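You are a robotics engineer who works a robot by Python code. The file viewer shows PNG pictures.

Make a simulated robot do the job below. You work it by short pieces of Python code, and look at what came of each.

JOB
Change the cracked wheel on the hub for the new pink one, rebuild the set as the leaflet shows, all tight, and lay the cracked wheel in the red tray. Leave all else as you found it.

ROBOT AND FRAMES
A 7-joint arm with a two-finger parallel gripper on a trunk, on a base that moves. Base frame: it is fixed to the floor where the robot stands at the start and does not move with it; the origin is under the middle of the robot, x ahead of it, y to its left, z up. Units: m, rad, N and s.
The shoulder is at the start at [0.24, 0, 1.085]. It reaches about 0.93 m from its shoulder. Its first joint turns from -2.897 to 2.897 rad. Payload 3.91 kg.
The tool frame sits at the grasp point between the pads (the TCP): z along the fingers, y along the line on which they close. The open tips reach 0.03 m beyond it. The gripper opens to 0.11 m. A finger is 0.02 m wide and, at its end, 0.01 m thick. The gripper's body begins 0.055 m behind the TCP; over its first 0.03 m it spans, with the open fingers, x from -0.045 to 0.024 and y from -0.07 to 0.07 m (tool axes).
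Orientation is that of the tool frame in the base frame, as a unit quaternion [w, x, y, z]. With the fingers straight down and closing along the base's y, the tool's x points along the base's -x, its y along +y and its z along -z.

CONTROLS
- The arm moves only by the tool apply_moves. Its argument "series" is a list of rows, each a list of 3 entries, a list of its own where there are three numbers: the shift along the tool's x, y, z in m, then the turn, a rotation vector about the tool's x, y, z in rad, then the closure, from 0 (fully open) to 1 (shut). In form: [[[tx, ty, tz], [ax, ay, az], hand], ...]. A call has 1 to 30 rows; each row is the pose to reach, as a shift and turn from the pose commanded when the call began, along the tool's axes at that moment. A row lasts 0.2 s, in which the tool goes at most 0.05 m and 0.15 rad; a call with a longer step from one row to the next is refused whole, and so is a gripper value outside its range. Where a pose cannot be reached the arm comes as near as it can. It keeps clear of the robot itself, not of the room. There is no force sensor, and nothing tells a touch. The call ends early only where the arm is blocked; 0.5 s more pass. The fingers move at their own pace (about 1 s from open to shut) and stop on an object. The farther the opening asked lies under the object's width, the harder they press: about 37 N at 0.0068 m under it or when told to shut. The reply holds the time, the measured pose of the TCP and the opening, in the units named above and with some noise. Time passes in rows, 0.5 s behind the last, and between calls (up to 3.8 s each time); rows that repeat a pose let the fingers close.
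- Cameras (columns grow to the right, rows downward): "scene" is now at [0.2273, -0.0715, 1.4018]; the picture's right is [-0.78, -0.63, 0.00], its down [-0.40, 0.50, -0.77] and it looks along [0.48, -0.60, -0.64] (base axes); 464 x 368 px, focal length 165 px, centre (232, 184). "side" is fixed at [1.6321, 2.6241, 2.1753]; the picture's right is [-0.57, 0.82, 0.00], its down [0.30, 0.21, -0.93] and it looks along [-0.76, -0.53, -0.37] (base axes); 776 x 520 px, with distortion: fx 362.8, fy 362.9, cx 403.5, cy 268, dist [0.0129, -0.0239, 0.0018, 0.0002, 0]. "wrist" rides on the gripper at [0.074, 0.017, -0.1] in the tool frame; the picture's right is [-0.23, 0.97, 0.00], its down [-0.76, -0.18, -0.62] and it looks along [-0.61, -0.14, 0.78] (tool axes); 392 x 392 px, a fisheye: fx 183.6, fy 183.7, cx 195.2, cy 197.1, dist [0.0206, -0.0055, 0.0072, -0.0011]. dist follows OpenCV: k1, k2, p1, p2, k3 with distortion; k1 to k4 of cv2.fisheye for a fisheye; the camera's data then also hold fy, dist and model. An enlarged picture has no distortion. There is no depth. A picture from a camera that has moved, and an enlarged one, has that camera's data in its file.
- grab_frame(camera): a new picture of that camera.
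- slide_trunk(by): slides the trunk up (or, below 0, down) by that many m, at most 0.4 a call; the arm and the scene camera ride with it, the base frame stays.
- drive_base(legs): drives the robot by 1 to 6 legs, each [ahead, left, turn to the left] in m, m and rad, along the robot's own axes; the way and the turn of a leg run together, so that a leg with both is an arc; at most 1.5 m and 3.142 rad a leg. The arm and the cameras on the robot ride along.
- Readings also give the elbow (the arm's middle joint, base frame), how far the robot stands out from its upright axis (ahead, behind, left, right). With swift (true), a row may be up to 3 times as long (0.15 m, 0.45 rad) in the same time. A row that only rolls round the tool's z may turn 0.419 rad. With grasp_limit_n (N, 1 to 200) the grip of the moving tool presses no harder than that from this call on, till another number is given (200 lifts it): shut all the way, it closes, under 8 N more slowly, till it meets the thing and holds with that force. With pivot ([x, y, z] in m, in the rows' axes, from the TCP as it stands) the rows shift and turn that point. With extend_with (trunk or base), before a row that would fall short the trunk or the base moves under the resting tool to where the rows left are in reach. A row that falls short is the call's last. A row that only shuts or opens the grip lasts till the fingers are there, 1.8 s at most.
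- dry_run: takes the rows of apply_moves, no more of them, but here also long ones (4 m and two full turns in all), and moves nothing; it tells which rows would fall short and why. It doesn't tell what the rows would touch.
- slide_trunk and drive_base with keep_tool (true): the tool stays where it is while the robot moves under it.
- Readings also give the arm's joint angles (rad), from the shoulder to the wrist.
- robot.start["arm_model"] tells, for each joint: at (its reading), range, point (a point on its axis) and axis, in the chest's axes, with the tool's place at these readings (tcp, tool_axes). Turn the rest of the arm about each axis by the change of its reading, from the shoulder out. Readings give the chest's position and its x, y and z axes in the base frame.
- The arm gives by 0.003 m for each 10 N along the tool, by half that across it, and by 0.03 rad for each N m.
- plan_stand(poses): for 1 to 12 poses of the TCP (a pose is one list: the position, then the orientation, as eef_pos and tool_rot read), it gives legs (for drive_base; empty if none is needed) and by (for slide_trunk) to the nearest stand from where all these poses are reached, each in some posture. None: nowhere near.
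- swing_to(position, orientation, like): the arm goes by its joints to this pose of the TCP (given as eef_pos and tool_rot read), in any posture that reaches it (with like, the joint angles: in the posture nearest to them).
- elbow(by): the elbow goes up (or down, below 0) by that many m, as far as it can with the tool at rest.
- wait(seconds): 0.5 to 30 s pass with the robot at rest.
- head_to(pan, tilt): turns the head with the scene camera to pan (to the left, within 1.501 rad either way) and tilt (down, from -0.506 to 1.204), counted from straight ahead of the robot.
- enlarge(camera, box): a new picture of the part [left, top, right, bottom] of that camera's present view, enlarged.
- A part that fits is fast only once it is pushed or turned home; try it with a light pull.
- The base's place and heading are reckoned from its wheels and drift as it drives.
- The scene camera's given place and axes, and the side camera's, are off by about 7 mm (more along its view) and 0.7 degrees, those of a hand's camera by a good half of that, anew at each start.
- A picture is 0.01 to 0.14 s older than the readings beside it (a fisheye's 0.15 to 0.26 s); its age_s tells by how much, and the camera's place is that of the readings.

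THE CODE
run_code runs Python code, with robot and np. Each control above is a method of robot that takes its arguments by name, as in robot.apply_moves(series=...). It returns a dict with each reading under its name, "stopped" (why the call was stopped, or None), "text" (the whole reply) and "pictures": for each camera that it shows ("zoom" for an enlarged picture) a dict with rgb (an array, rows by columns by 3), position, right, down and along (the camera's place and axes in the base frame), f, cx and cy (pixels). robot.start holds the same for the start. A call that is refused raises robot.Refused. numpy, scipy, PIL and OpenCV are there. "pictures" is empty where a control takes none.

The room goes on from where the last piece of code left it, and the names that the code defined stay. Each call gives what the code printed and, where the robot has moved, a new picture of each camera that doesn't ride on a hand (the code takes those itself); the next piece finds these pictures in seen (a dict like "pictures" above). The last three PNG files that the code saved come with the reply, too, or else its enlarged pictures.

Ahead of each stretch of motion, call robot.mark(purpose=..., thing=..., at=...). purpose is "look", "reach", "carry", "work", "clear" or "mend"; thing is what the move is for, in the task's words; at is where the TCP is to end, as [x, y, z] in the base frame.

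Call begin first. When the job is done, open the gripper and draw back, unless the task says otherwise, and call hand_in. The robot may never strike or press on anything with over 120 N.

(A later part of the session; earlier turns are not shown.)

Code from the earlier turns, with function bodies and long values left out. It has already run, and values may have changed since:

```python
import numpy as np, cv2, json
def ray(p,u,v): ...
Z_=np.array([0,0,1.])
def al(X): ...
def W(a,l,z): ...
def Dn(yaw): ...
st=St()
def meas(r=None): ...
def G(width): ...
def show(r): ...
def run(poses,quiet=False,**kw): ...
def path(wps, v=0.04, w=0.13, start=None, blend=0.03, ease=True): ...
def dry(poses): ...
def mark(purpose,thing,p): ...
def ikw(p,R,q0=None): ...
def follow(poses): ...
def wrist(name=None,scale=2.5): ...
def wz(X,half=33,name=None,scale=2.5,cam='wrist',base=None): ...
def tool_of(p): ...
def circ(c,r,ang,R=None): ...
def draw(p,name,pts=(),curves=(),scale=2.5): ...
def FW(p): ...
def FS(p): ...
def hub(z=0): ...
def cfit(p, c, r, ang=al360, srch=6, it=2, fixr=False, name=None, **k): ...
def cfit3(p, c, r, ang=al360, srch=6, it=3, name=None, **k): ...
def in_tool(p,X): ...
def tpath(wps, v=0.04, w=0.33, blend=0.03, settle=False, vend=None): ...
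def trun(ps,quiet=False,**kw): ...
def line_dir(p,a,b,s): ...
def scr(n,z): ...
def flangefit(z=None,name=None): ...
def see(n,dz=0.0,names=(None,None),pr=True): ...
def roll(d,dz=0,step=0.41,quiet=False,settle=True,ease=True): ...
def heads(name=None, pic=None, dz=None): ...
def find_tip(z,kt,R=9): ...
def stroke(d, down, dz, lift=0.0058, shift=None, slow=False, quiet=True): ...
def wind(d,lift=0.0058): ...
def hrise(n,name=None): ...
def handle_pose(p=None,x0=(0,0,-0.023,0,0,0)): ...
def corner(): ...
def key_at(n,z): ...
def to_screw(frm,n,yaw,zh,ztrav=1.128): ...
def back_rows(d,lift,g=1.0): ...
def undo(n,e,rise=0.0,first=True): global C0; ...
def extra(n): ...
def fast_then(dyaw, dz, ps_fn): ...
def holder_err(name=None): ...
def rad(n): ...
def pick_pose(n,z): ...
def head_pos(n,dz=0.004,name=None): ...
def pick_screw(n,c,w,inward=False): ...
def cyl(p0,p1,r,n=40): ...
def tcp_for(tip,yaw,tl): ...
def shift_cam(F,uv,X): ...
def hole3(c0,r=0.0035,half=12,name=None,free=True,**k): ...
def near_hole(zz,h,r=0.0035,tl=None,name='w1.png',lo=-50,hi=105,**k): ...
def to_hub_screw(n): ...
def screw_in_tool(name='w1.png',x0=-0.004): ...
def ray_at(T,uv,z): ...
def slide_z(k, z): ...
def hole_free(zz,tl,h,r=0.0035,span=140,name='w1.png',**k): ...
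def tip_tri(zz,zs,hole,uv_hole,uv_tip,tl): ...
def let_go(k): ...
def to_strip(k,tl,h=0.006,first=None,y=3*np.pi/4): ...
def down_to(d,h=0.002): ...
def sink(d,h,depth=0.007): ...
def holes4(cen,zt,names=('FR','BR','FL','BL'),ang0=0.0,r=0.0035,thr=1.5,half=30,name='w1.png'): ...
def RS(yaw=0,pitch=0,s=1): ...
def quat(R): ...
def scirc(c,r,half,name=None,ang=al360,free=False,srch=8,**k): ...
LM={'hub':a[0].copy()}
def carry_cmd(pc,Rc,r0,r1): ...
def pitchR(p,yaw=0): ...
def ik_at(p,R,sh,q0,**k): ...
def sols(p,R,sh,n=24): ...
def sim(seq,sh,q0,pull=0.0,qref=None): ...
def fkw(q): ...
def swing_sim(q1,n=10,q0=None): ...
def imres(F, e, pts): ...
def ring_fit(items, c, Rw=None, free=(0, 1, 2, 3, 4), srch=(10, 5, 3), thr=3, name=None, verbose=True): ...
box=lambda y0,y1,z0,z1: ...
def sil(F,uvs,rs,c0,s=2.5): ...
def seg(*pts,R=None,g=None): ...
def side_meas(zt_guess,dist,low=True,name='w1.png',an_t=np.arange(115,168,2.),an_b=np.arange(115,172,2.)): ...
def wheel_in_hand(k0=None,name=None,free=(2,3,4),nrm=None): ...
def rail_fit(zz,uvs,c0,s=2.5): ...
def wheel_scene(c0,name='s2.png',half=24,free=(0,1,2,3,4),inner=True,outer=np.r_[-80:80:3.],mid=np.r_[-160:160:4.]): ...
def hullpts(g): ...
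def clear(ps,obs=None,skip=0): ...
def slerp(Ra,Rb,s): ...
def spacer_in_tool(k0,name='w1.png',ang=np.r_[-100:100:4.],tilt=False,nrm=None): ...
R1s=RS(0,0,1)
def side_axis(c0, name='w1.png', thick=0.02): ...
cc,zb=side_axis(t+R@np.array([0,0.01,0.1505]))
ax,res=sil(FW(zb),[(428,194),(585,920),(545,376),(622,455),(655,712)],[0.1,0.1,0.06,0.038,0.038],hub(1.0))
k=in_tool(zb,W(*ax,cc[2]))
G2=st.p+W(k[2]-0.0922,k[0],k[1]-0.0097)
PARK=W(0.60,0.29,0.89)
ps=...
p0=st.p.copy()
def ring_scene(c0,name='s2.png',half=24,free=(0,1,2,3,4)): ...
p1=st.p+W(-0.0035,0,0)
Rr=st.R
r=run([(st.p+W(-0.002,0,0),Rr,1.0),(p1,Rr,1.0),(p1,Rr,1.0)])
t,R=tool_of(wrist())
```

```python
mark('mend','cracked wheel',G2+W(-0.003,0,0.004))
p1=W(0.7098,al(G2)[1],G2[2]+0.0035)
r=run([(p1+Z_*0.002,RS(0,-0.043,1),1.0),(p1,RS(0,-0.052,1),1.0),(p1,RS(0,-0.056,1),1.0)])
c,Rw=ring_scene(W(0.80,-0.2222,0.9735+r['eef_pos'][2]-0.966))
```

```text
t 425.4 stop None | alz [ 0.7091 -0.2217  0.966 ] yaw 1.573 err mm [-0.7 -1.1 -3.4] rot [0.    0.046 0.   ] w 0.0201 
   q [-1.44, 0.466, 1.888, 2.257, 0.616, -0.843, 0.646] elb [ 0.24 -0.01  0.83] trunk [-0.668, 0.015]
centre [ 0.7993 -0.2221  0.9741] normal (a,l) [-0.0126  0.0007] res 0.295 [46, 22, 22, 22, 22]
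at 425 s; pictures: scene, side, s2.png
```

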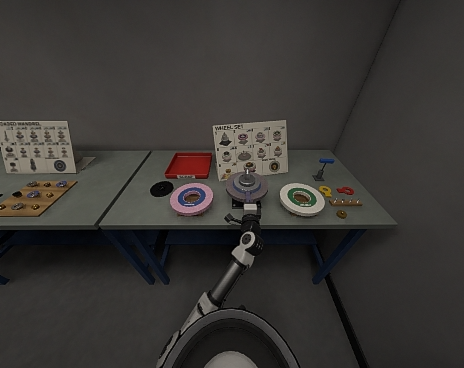

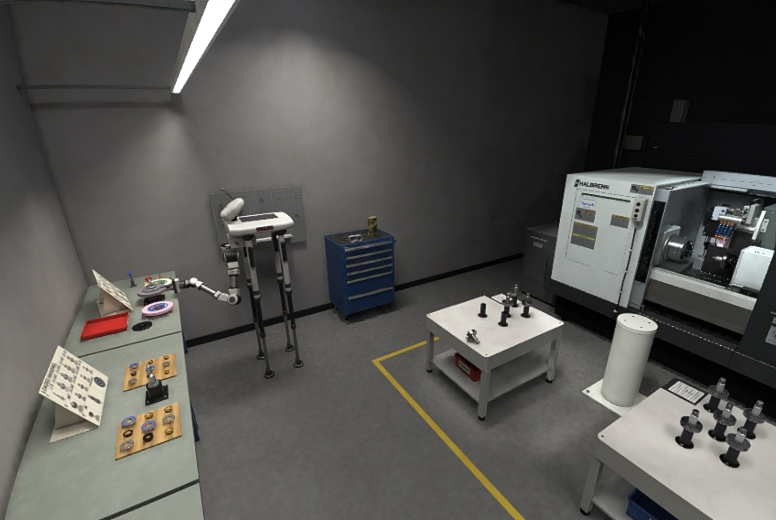

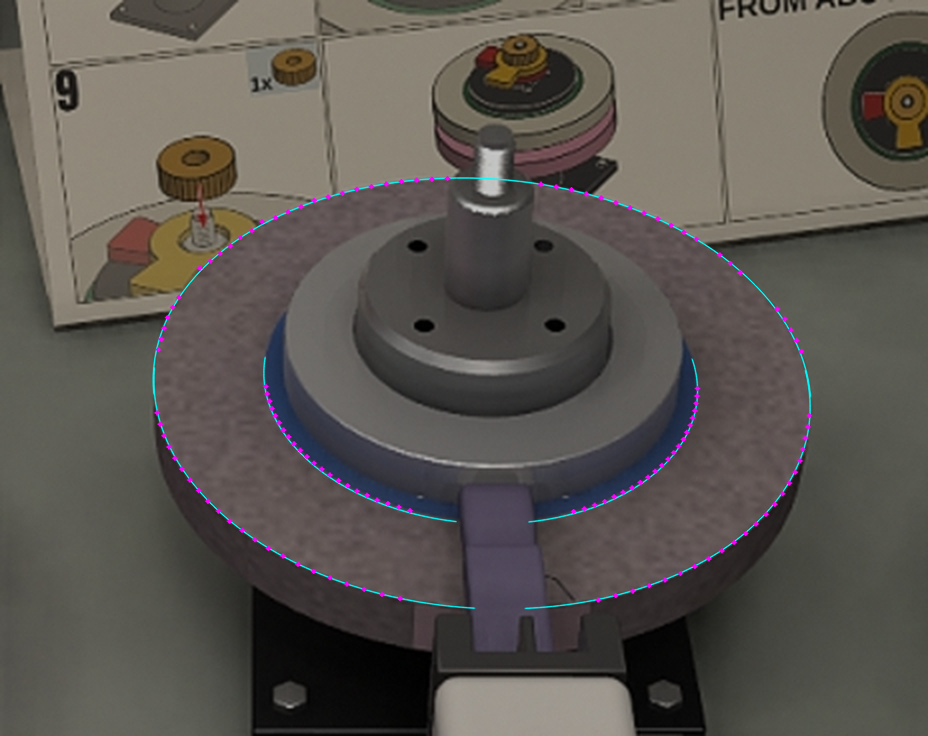

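```python
mark('carry','cracked wheel',W(0.60,0.29,0.89))
p0=st.p.copy()
r=run([(p0+Z_*0.002,RS(0,-0.054,1),1.0),(p0+Z_*0.004,RS(0,-0.054,1),1.0),(p0+Z_*0.006,RS(0,-0.054,1),1.0)])
c,Rw=ring_scene(W(0.80,-0.2222,0.9740+r['eef_pos'][2]-0.966))
```

```text
t 426.4 stop None | alz [ 0.7094 -0.2204  0.9692] yaw 1.571 err mm [-0.4  0.2 -6.2] rot [ 0.     0.049 -0.003] w 0.0201 
   q [-1.424, 0.471, 1.869, 2.267, 0.592, -0.857, 0.663] elb [ 0.25 -0.01  0.83] trunk [-0.668, 0.015]
centre [ 0.7994 -0.2221  0.9776] normal (a,l) [-0.0054 -0.0001] res 0.293 [55, 22, 22, 22, 22]
at 426 s; pictures: scene, side, s2.png
```

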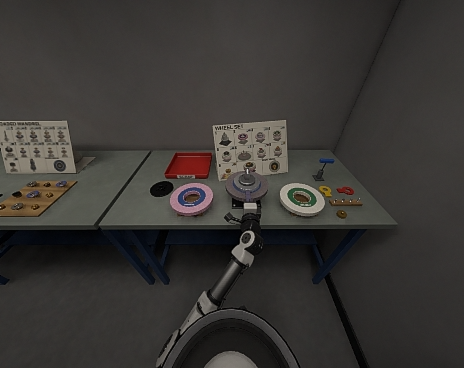

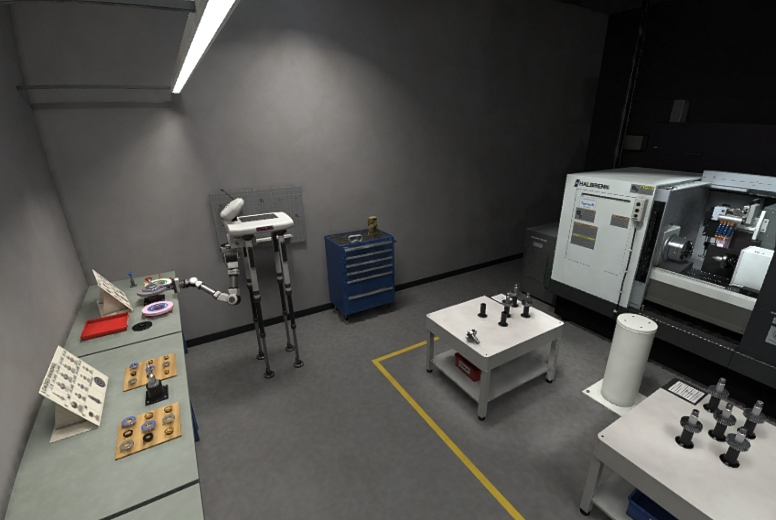

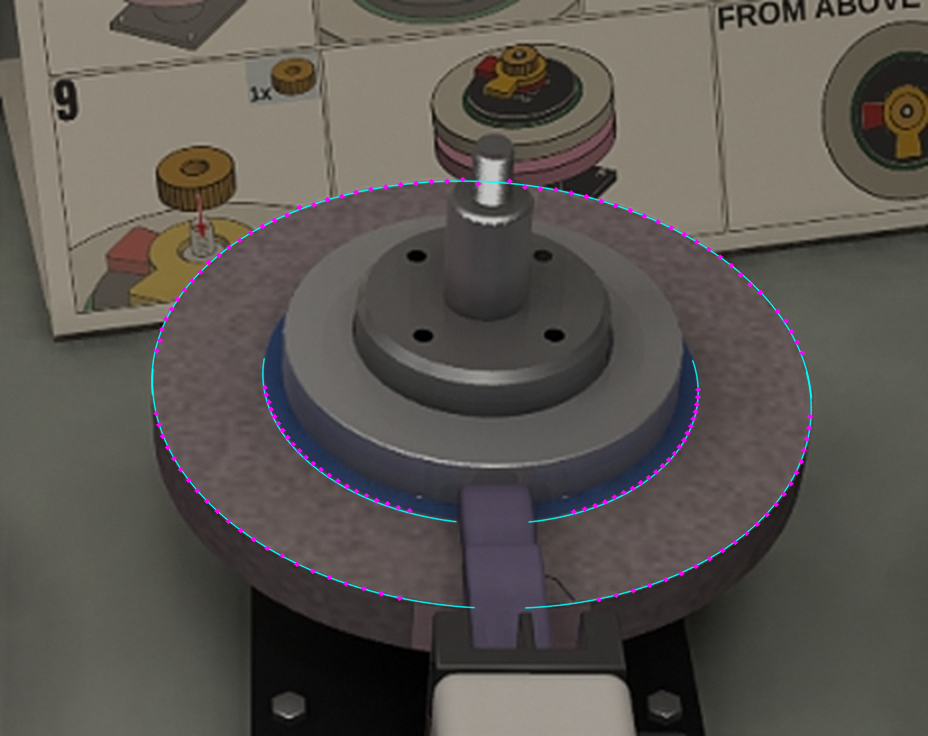

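```python
def pitch_now(r=None):
    R=meas(r or st.last)[1]; return float(-np.arcsin(R[2,2]))   # + = nose down
def pitch_cmd(): return float(-np.arcsin(st.R[2,2]))
def lift(dzs,yaw=0,adapt=True):
    p0=st.p.copy(); pc=pitch_cmd(); pn=pc-pitch_now() if adapt else pc
    return run([(p0+Z_*dz,RS(yaw,pn,1),1.0) for dz in dzs])
r=lift([0.004,0.009,0.014,0.019]); print(pitch_cmd(),pitch_now())
if abs(r['eef_pos'][2]-st.p[2])<0.009:
    r=lift([0.005,0.011,0.017,0.023]); print(pitch_cmd(),pitch_now())
c,Rw=ring_scene(W(0.80,-0.2222,0.9740+r['eef_pos'][2]-0.966))
```

```text
t 427.6 stop None | alz [ 0.7083 -0.2192  0.9924] yaw 1.771 err mm [-1.5  1.3 -2. ] rot [0.002 0.039 0.002] w 0.0201 
   q [-1.354, 0.463, 1.778, 2.299, 0.538, -0.901, 0.728] elb [ 0.26 -0.01  0.82] trunk [-0.668, 0.015]
-0.048899034850013325 -0.009807669787785628
t 429.6 stop None | alz [ 0.7097 -0.2206  1.0171] yaw 1.715 err mm [-0.1 -0.1 -0.3] rot [ 0.003  0.02  -0.005] w 0.0201 
   q [-1.279, 0.483, 1.684, 2.332, 0.478, -0.944, 0.766] elb [ 0.27 -0.01  0.83] trunk [-0.668, 0.015]
-0.0390913650622277 -0.01881754848030203
centre [ 0.8002 -0.2213  1.0265] normal (a,l) [-0.0222 -0.0017] res 0.197 [50, 22, 22, 21, 21]
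at 430 s; pictures: scene, side, s2.png
```

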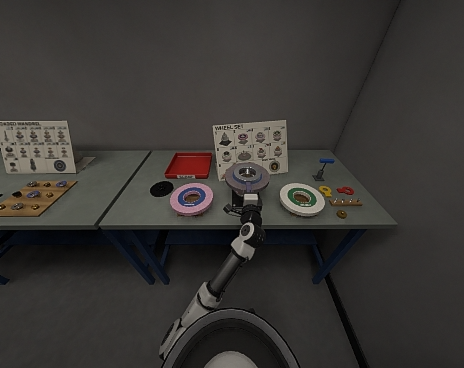

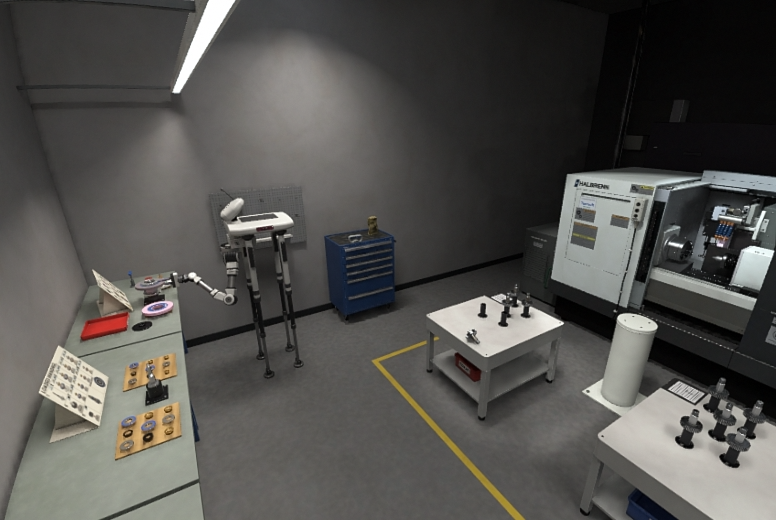

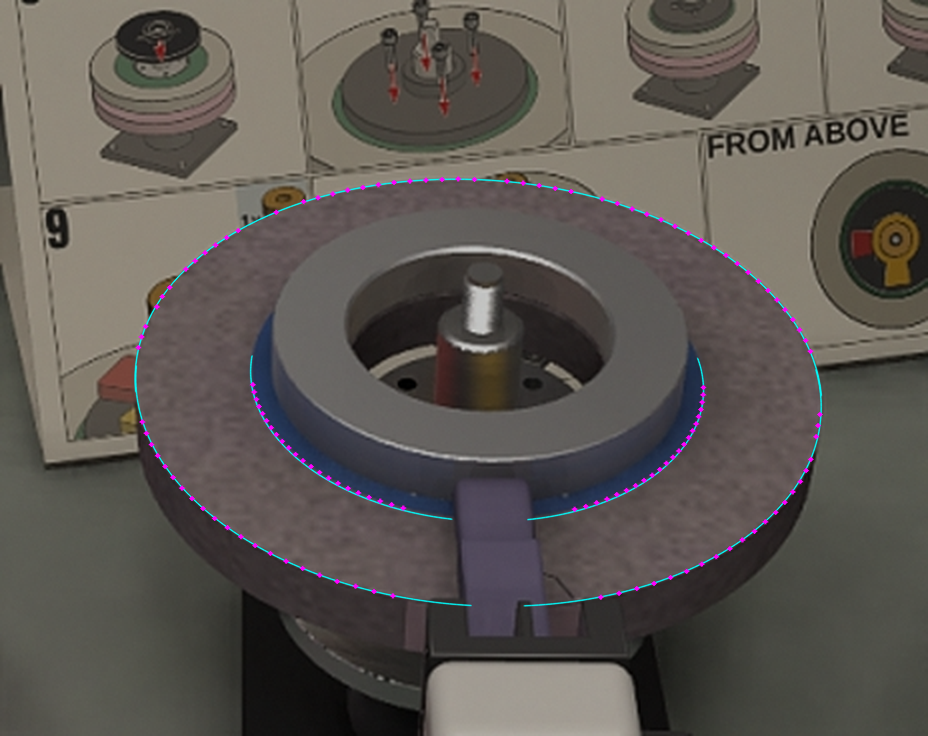

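```python
ze=wz(W(0.68,0.28,0.877),26,'s1.png',2,cam='scene'); F=FS(ze)
draw(F,'s1.png',curves=[np.array([W(a_,l,0.877) for l in np.linspace(0.1,0.45,10)]) for a_ in(0.638,)]+[circ(W(0.69,0.275,0.877),0.1,np.linspace(0,6.29,60))],scale=2)
```

```text
at 430 s; pictures: s1.png
```

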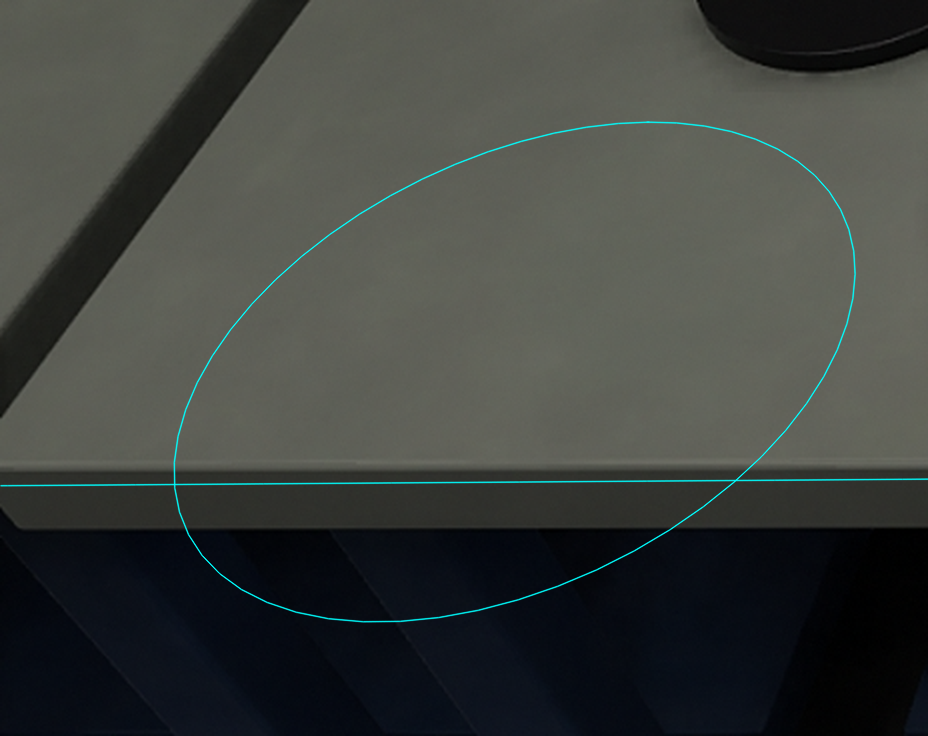

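```python
p0=st.p.copy(); a0=al(p0); PARK=W(0.6025,0.275,0.890)
ps=[(p0+Z_*0.008,RS(0,-0.028,1),1.0)]
ps+=path([(W(a0[0],a0[1],1.094),RS(0,-0.014,1),1.0),(W(0.70,-0.075,1.094),RS(0,-0.006,1),1.0),(W(0.615,0.22,1.0),RS(0,-0.002,1),1.0),(PARK+Z_*0.06,RS(0,-0.002,1),1.0),(PARK+Z_*0.03,RS(0,-0.002,1),1.0)],start=ps[-1],v=0.03,blend=0.02)
ps+=[(PARK+Z_*z_,RS(0,-0.002,1),1.0) for z_ in (0.02,0.012,0.012)]
print(len(ps)); dry(ps); print(np.round(follow(ps)[::3],2))
```

```text
28
every row is in reach
[[-1.25  0.48  1.65  2.34  0.48 -0.96  0.77  0.  ]
 [-1.03  0.63  1.4   2.41  0.31 -1.16  0.81  0.  ]
 [-1.33  0.66  1.43  2.44  0.08 -1.02  0.87  0.  ]
 [-1.62  0.74  1.49  2.42 -0.14 -0.82  0.93  0.  ]
 [-1.89  0.85  1.6   2.35 -0.32 -0.57  0.97  0.  ]
 [-2.04  1.03  1.67  2.23 -0.47 -0.29  0.99  0.  ]
 [-2.09  1.22  1.76  2.05 -0.56  0.    0.95  0.  ]
 [-2.06  1.31  1.86  1.82 -0.55  0.26  0.9   0.  ]
 [-2.04  1.26  1.91  1.7  -0.52  0.36  0.92  0.  ]
 [-2.03  1.24  1.93  1.66 -0.51  0.39  0.93  0.  ]]
at 430 s; pictures: scene, side
```

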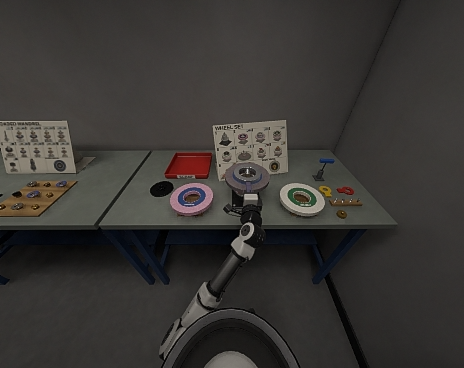

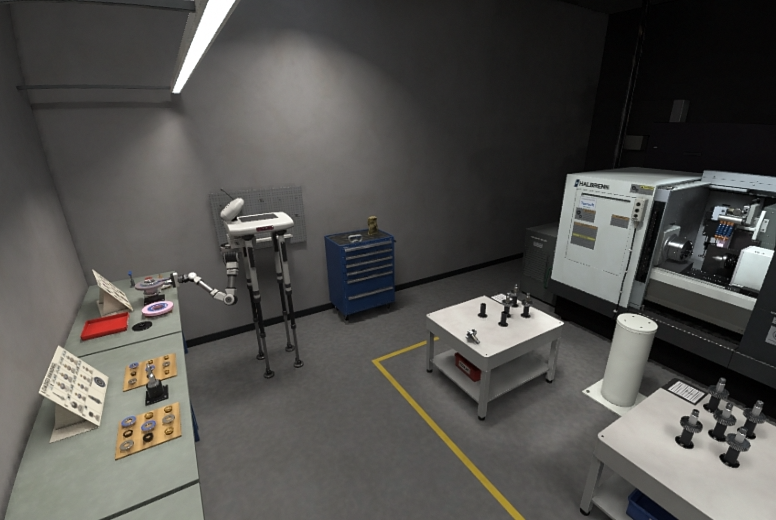

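```python
r=run(ps); print(pitch_cmd(),pitch_now())
c,Rw=ring_scene(W(0.693,0.275,0.909),half=27)
w=wrist('w0.png'); t,R=tool_of(w); zz=wz(t+R@np.array([0.02,-0.015,0.03]),50,'w1.png')
```

```text
t 438.5 stop None | alz [0.6019 0.2764 0.9004] yaw 0.985 err mm [-0.6  1.4 -1.6] rot [-0.002 -0.     0.   ] w 0.0198 
   q [-1.885, 1.517, 2.18, 1.665, 1.97, -0.618, -1.792] elb [0.11 0.2  1.11] trunk [-0.663, 0.019]
-0.002 -0.002356930812052947
centre [0.6991 0.2768 0.9081] normal (a,l) [-0.0022 -0.0005] res 0.281 [53, 18, 22, 21, 22]
at 438 s; pictures: scene, side, s2.png, w0.png, w1.png
```

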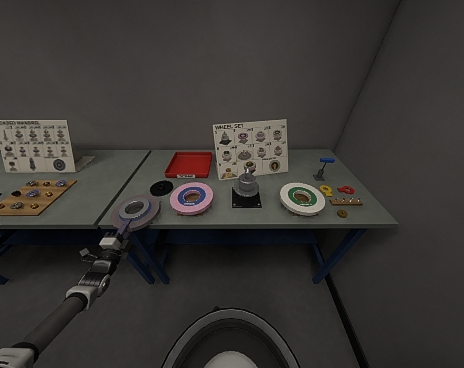

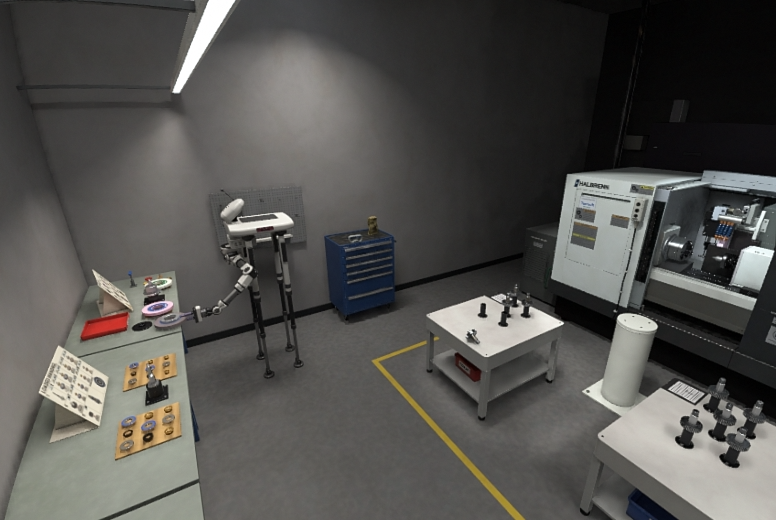

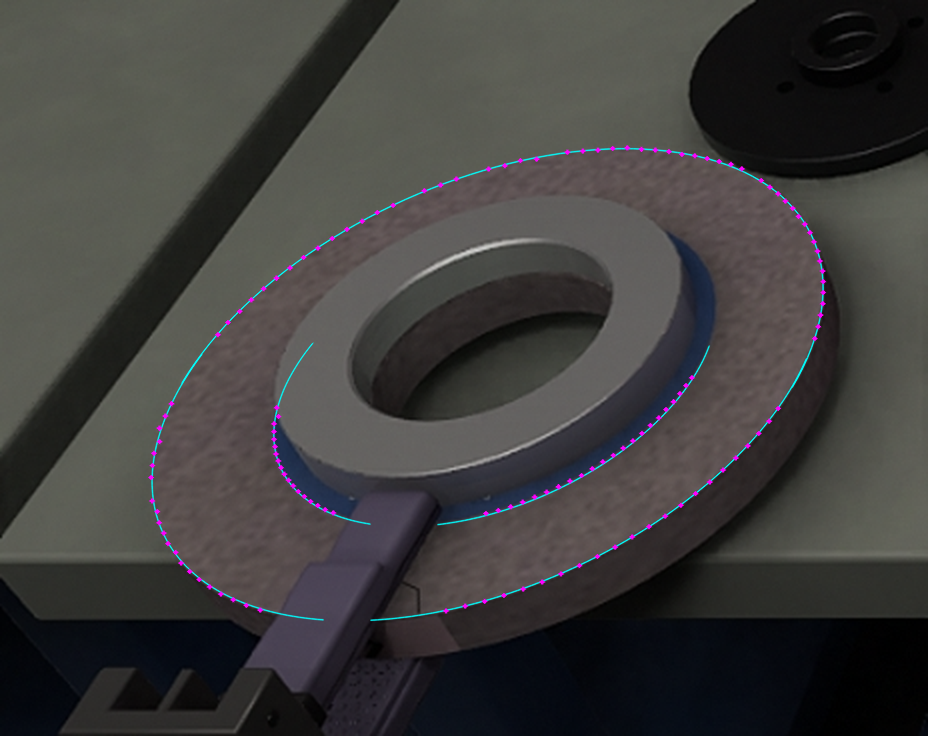

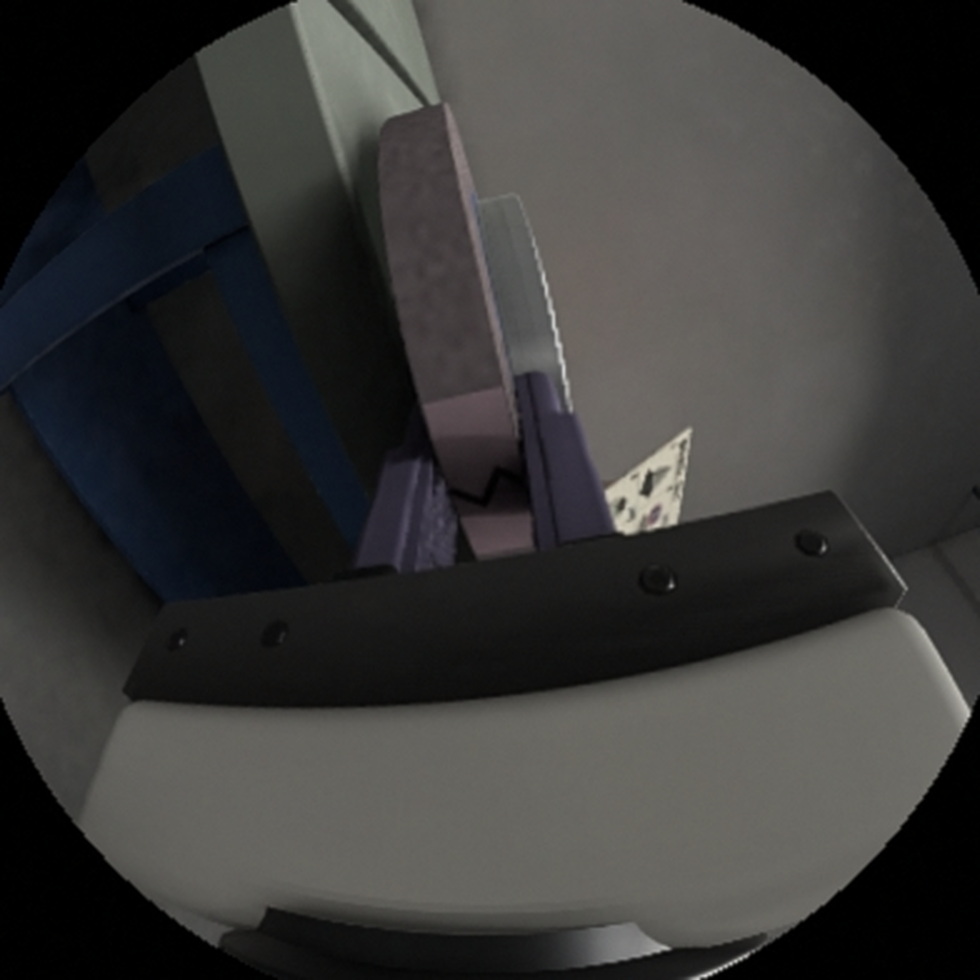

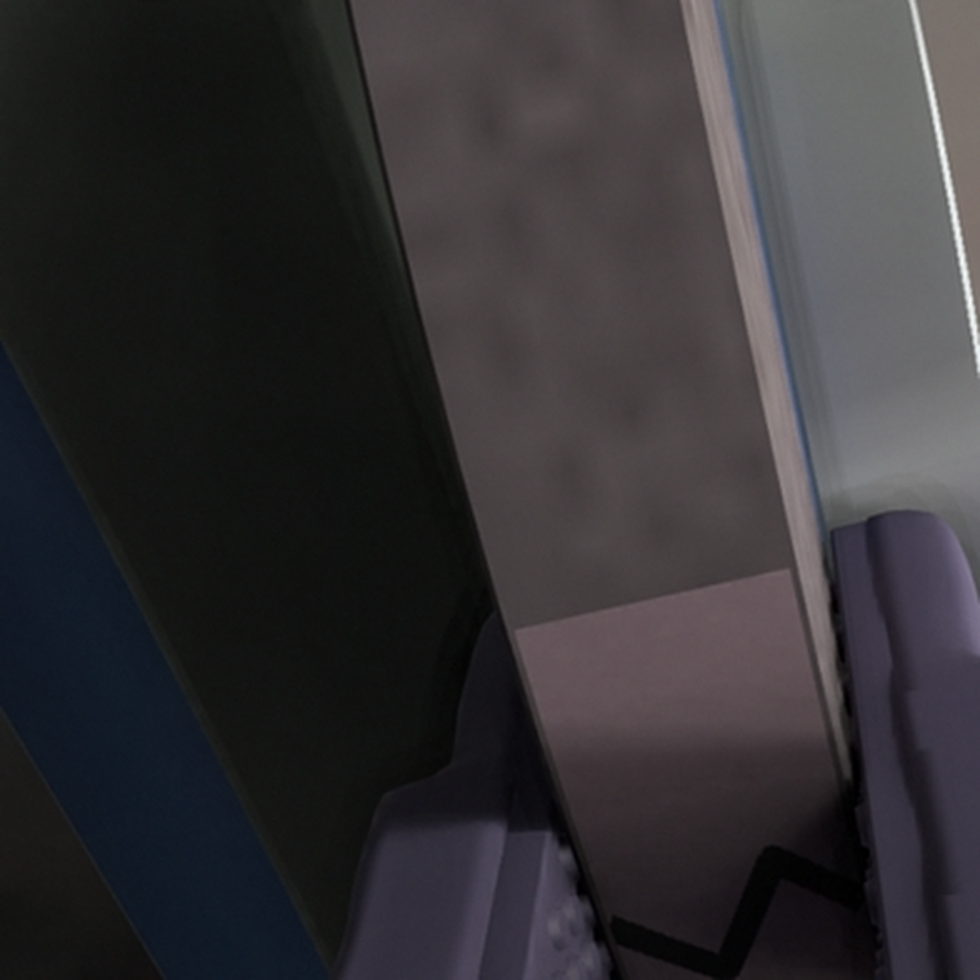

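```python
p0=st.p.copy(); R_=st.R; p1=p0+W(-0.004,0,-0.0115)
r=run([(p0+W(-0.003,0,-0.003),R_,1.0),(p0+W(-0.004,0,-0.007),R_,1.0),(p0+W(-0.004,0,-0.010),R_,1.0),(p1,R_,1.0)])
c,Rw=ring_scene(W(0.695,0.277,0.898),half=27,name=None)
if c[2]<0.9005:
    mark('clear','cracked wheel',p1+W(-0.055,0,0))
    r=run([(p1,R_,G(0.032))])
    c,Rw=ring_scene(W(0.695,0.277,0.898),half=27); LM['cracked']=c.copy()
```

```text
t 440.5 stop None | alz [0.5989 0.2758 0.8908] yaw 1.306 err mm [0.4 0.8 0.3] rot [-0.001 -0.002 -0.002] w 0.0198 
   q [-1.883, 1.501, 2.197, 1.649, 1.981, -0.637, -1.789] elb [0.11 0.19 1.1 ] trunk [-0.663, 0.019]
centre [0.6949 0.276  0.8977] normal (a,l) [-0.0031 -0.    ] res 0.239 [55, 17, 22, 20, 22]
t 442.3 stop None | alz [0.5977 0.2755 0.8905] yaw 0.985 err mm [-0.8  0.5 -0. ] rot [-0.002 -0.     0.   ] w 0.0321 
   q [-1.88, 1.499, 2.199, 1.648, 1.977, -0.637, -1.787] elb [0.11 0.19 1.1 ] trunk [-0.663, 0.019]
centre [0.6953 0.2751 0.8974] normal (a,l) [-0.0032 -0.0019] res 0.237 [53, 17, 22, 21, 22]
at 442 s; pictures: scene, side, s2.png
```

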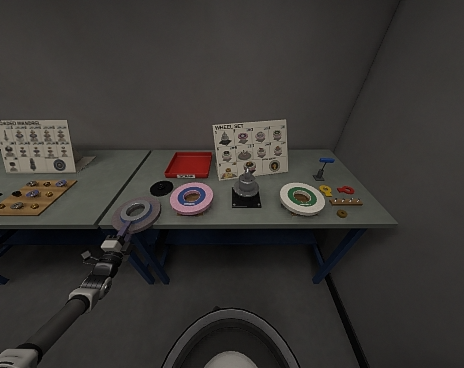

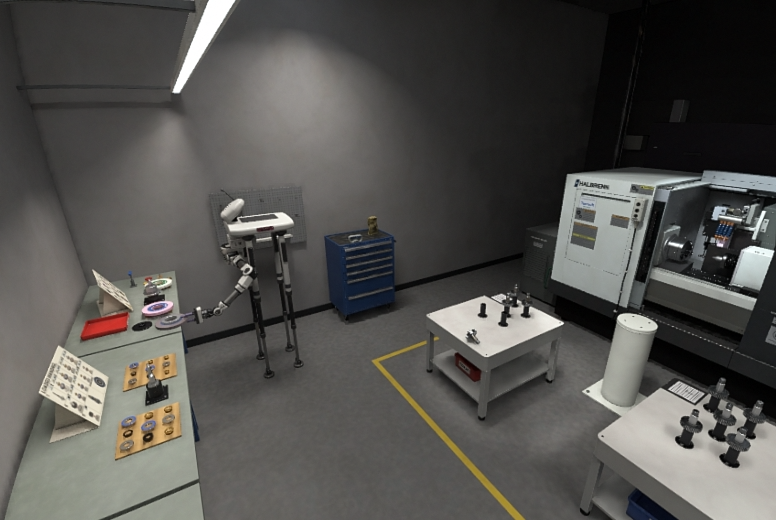

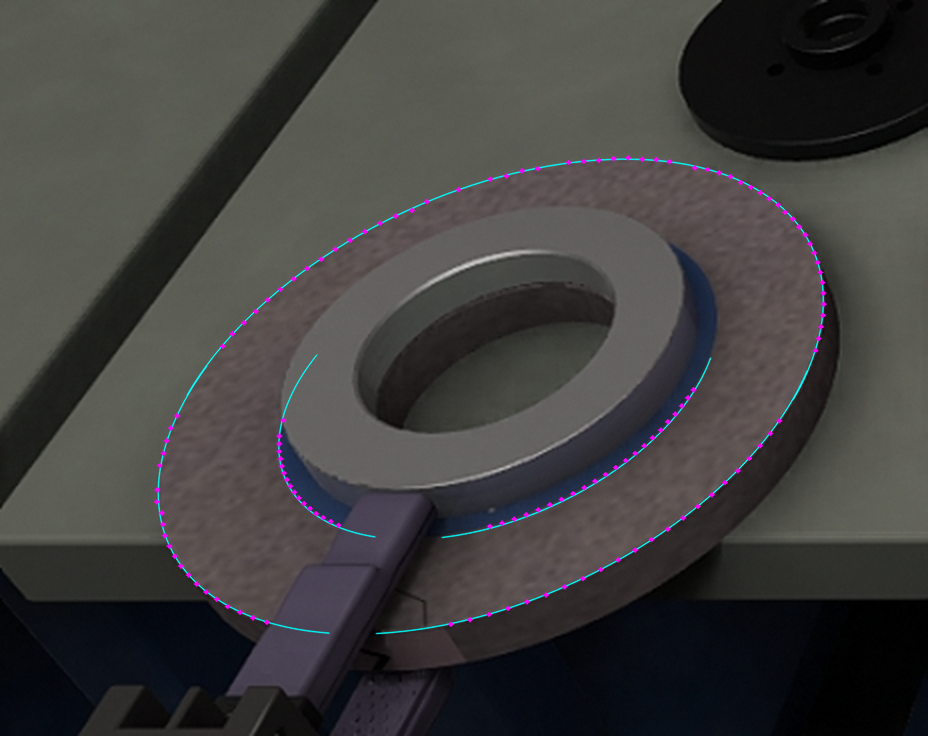

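```python
OBS={'cracked':(0.695,0.275,0.1,0.877,0.898),'spacer':(0.695,0.275,0.06,0.898,0.914),'pink':(0.773,0.039,0.1,0.90,0.922),'core':(0.80,-0.2222,0.06,0.9,1.007),'stud':(0.80,-0.2222,0.0125,1.0,1.061)}
TD=RS(0,np.pi/2,1); p0=st.p.copy(); HOV=W(0.695-0.0493-0.003,0.275,0.968)
ps=[(p0+W(-0.012,0,0),st.R,st.g),(p0+W(-0.035,0,0),st.R,st.g),(p0+W(-0.055,0,0.002),st.R,st.g)]
ps+=path([(W(0.545,0.275,0.94),RS(0,0.35,1),G(0.034)),(W(0.62,0.275,0.995),RS(0,1.25,1),G(0.034)),(HOV+Z_*0.015,TD,G(0.034)),(HOV,TD,G(0.034))],start=ps[-1],w=0.14,blend=0.02)
ps.append(ps[-1]); print(len(ps)); clear(ps,skip=3); dry(ps); print(np.round(follow(ps)[::2],2))
```

```text
18
{'cracked': (0.021, 3), 'spacer': (0.022, 17), 'pink': (0.142, 16), 'core': (0.401, 17), 'stud': (0.448, 15), 'bench': (0.059, 17)}
would fall short: row 9, 10, 11, 12, 13, 14, 15, 16, 17, 18 (row 9: the arm would meet the robot's body; short by 0.014 m and 0.14 rad; another posture of the arm reaches the last pose; with extend_with the robot looks for a place from which the rows are in reach)
[[-1.9   1.51  2.21  1.67  1.99 -0.65 -1.79  0.  ]
 [-1.99  1.56  2.26  1.73  2.03 -0.7  -1.81  0.  ]
 [-1.99  1.72  2.22  1.83  1.99 -0.5  -1.9   0.  ]
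 [-1.9   1.97  2.23  1.89  2.04 -0.33 -2.16  0.  ]
 [-1.73  2.16  2.29  1.85  2.58 -0.25 -2.92  0.  ]
 [-1.64  2.16  2.34  1.79  2.66 -0.24 -3.    0.26]
 [-1.5   2.16  2.45  1.68  2.65 -0.32 -3.    0.52]
 [-1.37  2.16  2.57  1.61  2.65 -0.34 -3.    0.73]
 [-1.36  2.16  2.57  1.67  2.61 -0.23 -3.    0.75]]
at 442 s; pictures: scene, side
```

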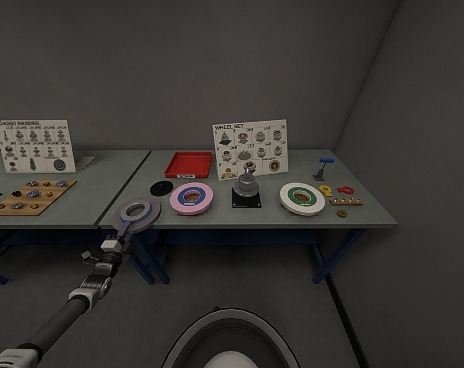

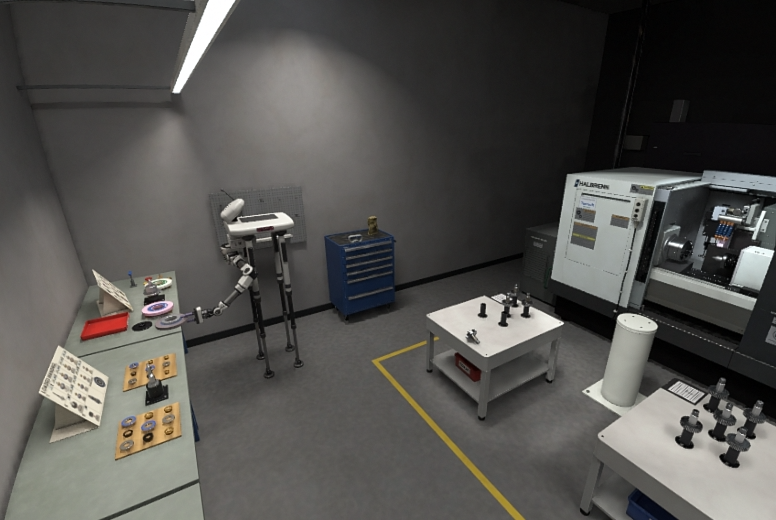

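```python
ps=[(p0+W(-0.012,0,0),st.R,st.g),(p0+W(-0.035,0,0),st.R,st.g),(p0+W(-0.054,0,0.006),st.R,st.g),(p0+W(-0.06,0,0.035),st.R,G(0.034)),(p0+W(-0.055,0,0.06),st.R,G(0.034))]
dry(ps); qa=follow(ps)[-1,:7]; print(np.round(qa,2))
def swing_poses(q0,q1,g,n=20): return [fkw(q0+(q1-q0)*s_)[:2]+(g,) for s_ in np.linspace(0,1,n+1)]
HOV=W(0.643,0.275,0.975)
for like in ([-1.7,1.6,1.6,1.6,1.6,1.6,-1.6],):
    q1,e=ikw(HOV,TD,np.array(like)); print(np.round(q1,2),e); swing_sim(q1,10,q0=qa); clear(swing_poses(qa,q1,G(0.034)))
```

```text
every row is in reach
[-2.03  1.67  2.19  1.83  1.98 -0.65 -1.85]
[-1.39  1.61  1.54  1.25  1.54  1.61 -1.44] 9.62354468520744e-07
[0.544 0.275 0.95 ] z-axis [ 1. -0.  0.] amax 0.576 zmin 0.880 elb [0.06 0.18 1.16]
[0.576 0.301 0.938] z-axis [ 0.99  0.07 -0.15] amax 0.614 zmin 0.875 elb [0.08 0.19 1.16]
[0.603 0.324 0.929] z-axis [ 0.94  0.13 -0.3 ] amax 0.645 zmin 0.875 elb [0.11 0.2  1.16]
[0.624 0.341 0.924] z-axis [ 0.88  0.19 -0.44] amax 0.669 zmin 0.877 elb [0.13 0.2  1.16]
[0.64  0.353 0.922] z-axis [ 0.79  0.23 -0.57] amax 0.687 zmin 0.874 elb [0.15 0.2  1.16]
[0.65  0.357 0.922] z-axis [ 0.69  0.26 -0.68] amax 0.699 zmin 0.874 elb [0.18 0.21 1.16]
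[0.657 0.354 0.925] z-axis [ 0.57  0.25 -0.78] amax 0.705 zmin 0.878 elb [0.2  0.21 1.16]
[0.659 0.343 0.932] z-axis [ 0.44  0.22 -0.87] amax 0.705 zmin 0.886 elb [0.22 0.2  1.16]
[0.657 0.325 0.942] z-axis [ 0.3   0.17 -0.94] amax 0.711 zmin 0.899 elb [0.25 0.2  1.16]
[0.651 0.302 0.956] z-axis [ 0.15  0.09 -0.98] amax 0.714 zmin 0.918 elb [0.27 0.2  1.16]
[0.643 0.275 0.975] z-axis [ 0.  0. -1.] amax 0.713 zmin 0.943 elb [0.29 0.19 1.16]
{'cracked': (0.0, 4), 'spacer': (0.0, 15), 'pink': (0.147, 20), 'core': (0.401, 20), 'stud': (0.448, 20), 'bench': (0.002, 9)}
at 442 s; pictures: scene, side
```

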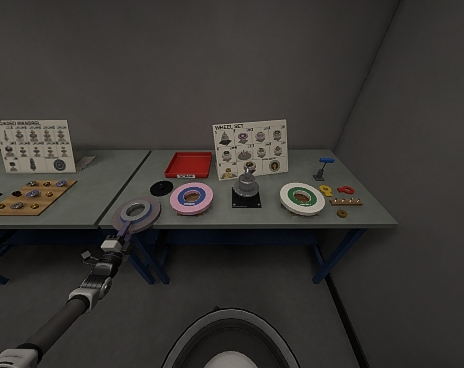

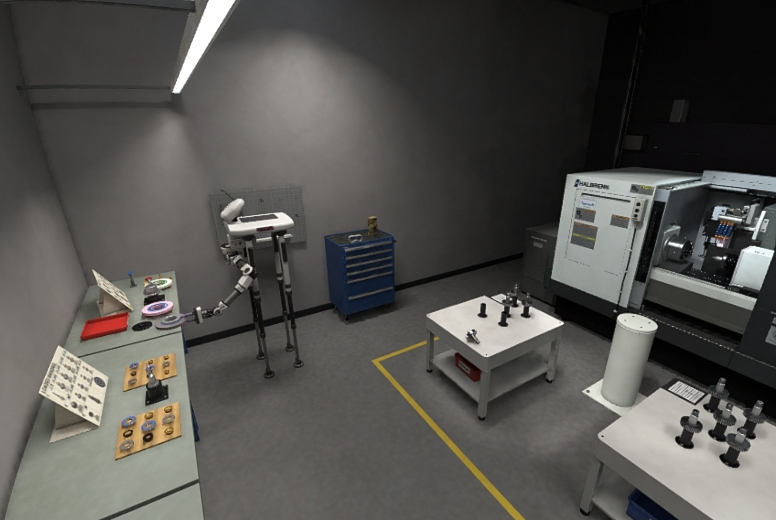

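```python
ps=[(p0+W(-0.012,0,0),st.R,st.g),(p0+W(-0.035,0,0),st.R,st.g),(p0+W(-0.054,0,0.006),st.R,st.g),(p0+W(-0.06,0,0.035),st.R,G(0.034)),(p0+W(-0.05,0,0.075),st.R,G(0.034)),(p0+W(-0.035,0,0.11),st.R,G(0.034)),(p0+W(-0.03,0,0.13),st.R,G(0.034))]
dry(ps); clear(ps,skip=2); qa=follow(ps)[-1,:7]; print(np.round(qa,2))
HOV=W(0.643,0.275,1.03)
q1,e=ikw(HOV,TD,np.array([-1.7,1.6,1.6,1.6,1.6,1.6,-1.6])); print(np.round(q1,2),e); swing_sim(q1,10,q0=qa); clear(swing_poses(qa,q1,G(0.034)))
```

```text
every row is in reach
{'cracked': (0.019, 2), 'spacer': (0.059, 2), 'pink': (0.194, 5), 'core': (0.466, 6), 'stud': (0.514, 6), 'bench': (0.061, 2)}
[-2.02  1.77  2.07  1.88  1.89 -0.57 -1.89]
[-1.38  1.69  1.49  1.22  1.49  1.68 -1.43] 1.0971126708130022e-06
[0.569 0.275 1.02 ] z-axis [ 1. -0.  0.] amax 0.601 zmin 0.950 elb [0.07 0.18 1.2 ]
[0.599 0.301 1.009] z-axis [ 0.99  0.07 -0.15] amax 0.637 zmin 0.946 elb [0.09 0.19 1.2 ]
[0.624 0.323 1.001] z-axis [ 0.94  0.15 -0.29] amax 0.666 zmin 0.945 elb [0.11 0.19 1.2 ]
[0.642 0.341 0.995] z-axis [ 0.88  0.21 -0.43] amax 0.688 zmin 0.949 elb [0.13 0.2  1.2 ]
[0.656 0.352 0.992] z-axis [ 0.79  0.25 -0.55] amax 0.703 zmin 0.944 elb [0.16 0.2  1.2 ]
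[0.664 0.356 0.991] z-axis [ 0.69  0.27 -0.67] amax 0.712 zmin 0.942 elb [0.18 0.2  1.2 ]
[0.667 0.352 0.992] z-axis [ 0.57  0.27 -0.78] amax 0.715 zmin 0.944 elb [0.2 0.2 1.2]
[0.667 0.342 0.996] z-axis [ 0.44  0.24 -0.87] amax 0.713 zmin 0.950 elb [0.23 0.2  1.19]
[0.662 0.324 1.003] z-axis [ 0.3   0.18 -0.94] amax 0.716 zmin 0.961 elb [0.25 0.2  1.19]
[0.654 0.301 1.014] z-axis [ 0.15  0.09 -0.98] amax 0.717 zmin 0.976 elb [0.27 0.19 1.19]
[0.643 0.275 1.03 ] z-axis [ 0.  0. -1.] amax 0.713 zmin 0.998 elb [0.29 0.19 1.19]
{'cracked': (0.05, 10), 'spacer': (0.041, 12), 'pink': (0.167, 20), 'core': (0.408, 20), 'stud': (0.449, 20), 'bench': (0.071, 10)}
at 442 s; pictures: scene, side
```

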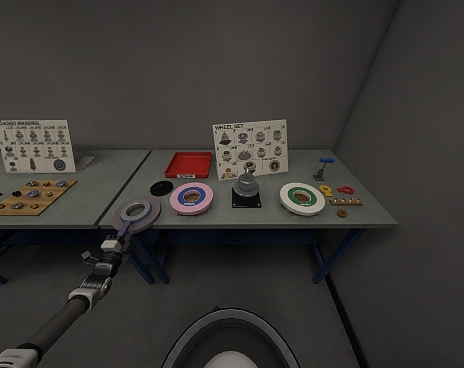

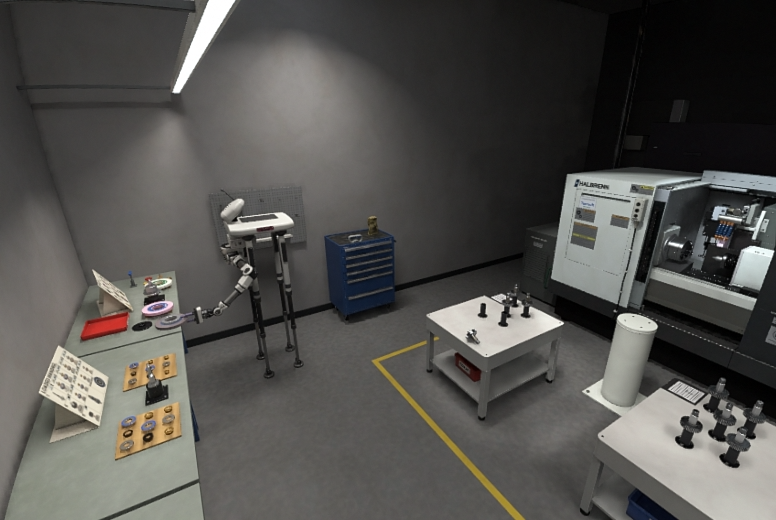

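```python
r=run(ps)
mark('reach','spacer ring',W(0.643,0.275,0.93))
qa=np.array(r['joint angles']); clear(swing_poses(qa,q1,G(0.034)))
if not r['stopped']:
    r=robot.swing_to(position=[float(v) for v in HOV],orientation=quat(TD),like=[float(v) for v in q1]); st.last=r; st.p,st.R=HOV.copy(),TD.copy(); st.yaw=1.5*np.pi; show(r); print(r['stopped'],np.abs(Dn(st.yaw)-TD).max())
    r=trun(tpath([(W(0.643,0.275,0.965),st.yaw,G(0.034),0.025)],settle=True))
w=wrist('w0.png')
```

```text
t 444.3 stop None | alz [0.5665 0.2765 1.0212] yaw -1.048 err mm [-2.   1.5  0.7] rot [-0.002  0.005  0.003] w 0.0341 
   q [-2.026, 1.765, 2.073, 1.883, 1.895, -0.565, -1.887] elb [0.06 0.18 1.2 ] trunk [-0.663, 0.019]
{'cracked': (0.051, 10), 'spacer': (0.044, 13), 'pink': (0.169, 20), 'core': (0.41, 20), 'stud': (0.45, 20), 'bench': (0.072, 10)}
t 447.7 stop None | alz [0.6432 0.2755 1.0303] yaw -1.569 err mm [0.2 0.5 0.3] rot [-0.001 -0.002  0.002] w 0.0341 
   q [-1.388, 1.705, 1.518, 1.227, 1.459, 1.662, -1.426] elb [0.3  0.19 1.2 ] trunk [-0.663, 0.019]
None 2.220446049250313e-16
t 448.9 stop None | alz [0.643  0.2752 0.9644] yaw -1.569 err mm [-0.   0.2 -0.6] rot [-0.001 -0.002  0.002] w 0.0341 
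   q [-1.395, 1.604, 1.56, 1.251, 1.539, 1.588, -1.436] elb [0.29 0.19 1.16] trunk [-0.663, 0.019]
at 449 s; pictures: scene, side, w0.png
```

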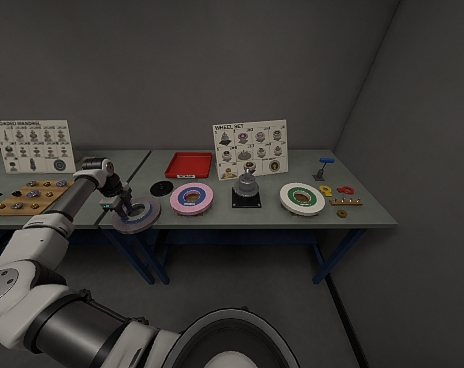

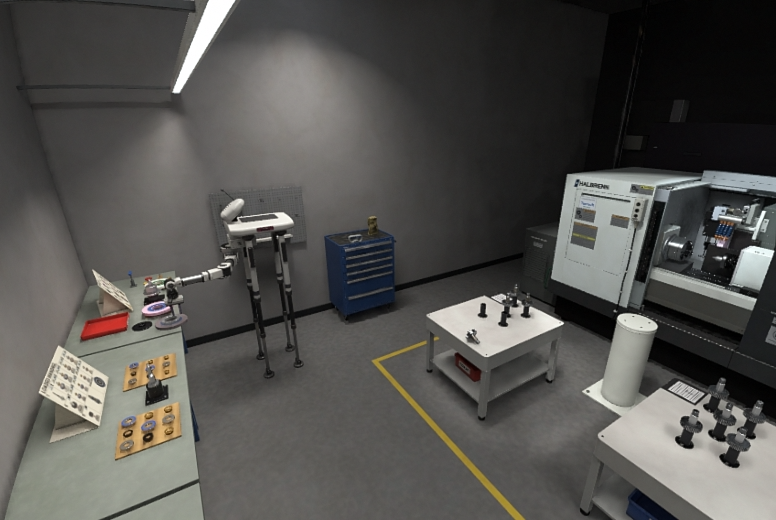

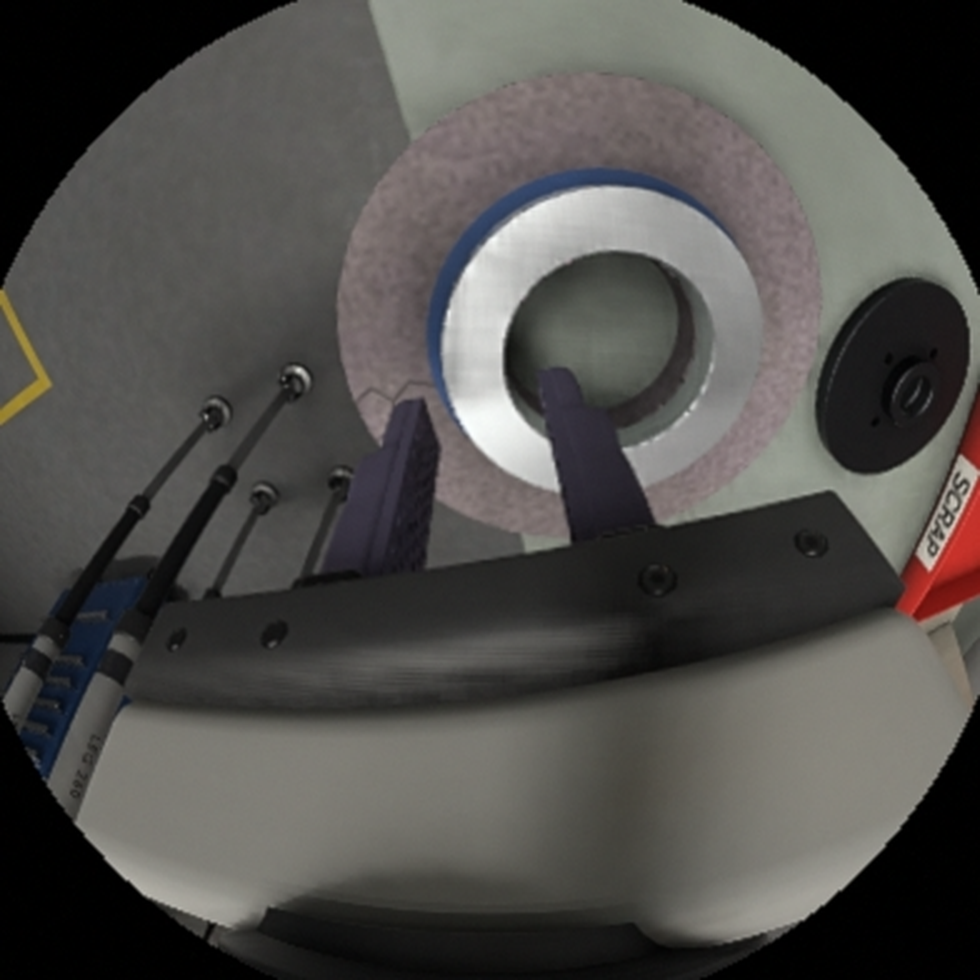

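```python
def spacer_td(k0,name='w1.png',tilt=False,half=85):
    w=wrist(); t,R=tool_of(w); c0=t+R@np.array(k0); z=wz(c0+R@np.array([0.005,-0.005,0]),half); F=FW(z)
    it=[(F,0,0.0597,np.r_[-60:150:4.]),(F,0,0.039,np.r_[-60:150:5.])]
    c,Rw=ring_fit(it,c0,free=(0,1),srch=(16,8),verbose=False)
    c,Rw=ring_fit(it,c,free=(0,1,2,3,4) if tilt else (0,1,2),name=name,srch=(6,4,2))
    k=in_tool(z,c); print('spacer top centre in tool',np.round(k*1000,2)); return k,c,z
k,c,z=spacer_td([0,0.0523,0.051])
a=cfit(FW(z),c,0.039,ang=np.r_[60:170:4.],srch=4); print('bore r',a[1])
a=cfit3(FW(w),c-Z_*0.016,0.0997,ang=np.r_[-20:160:4.],srch=5); print('wheel',al(a[0]),a[1:],in_tool(w,a[0]))
```

```text
centre [0.6899 0.2744 0.9127] normal (a,l) [0. 0.] res 0.222 [53, 32]
spacer top centre in tool [-1.72 45.6  52.71]
bore r 0.03923162509368651
wheel [0.6888 0.2743 0.8982] (0.0997, 0.00031749547618195595, 38) [-0.0017  0.0445  0.0672]
at 449 s; pictures: w1.png
```

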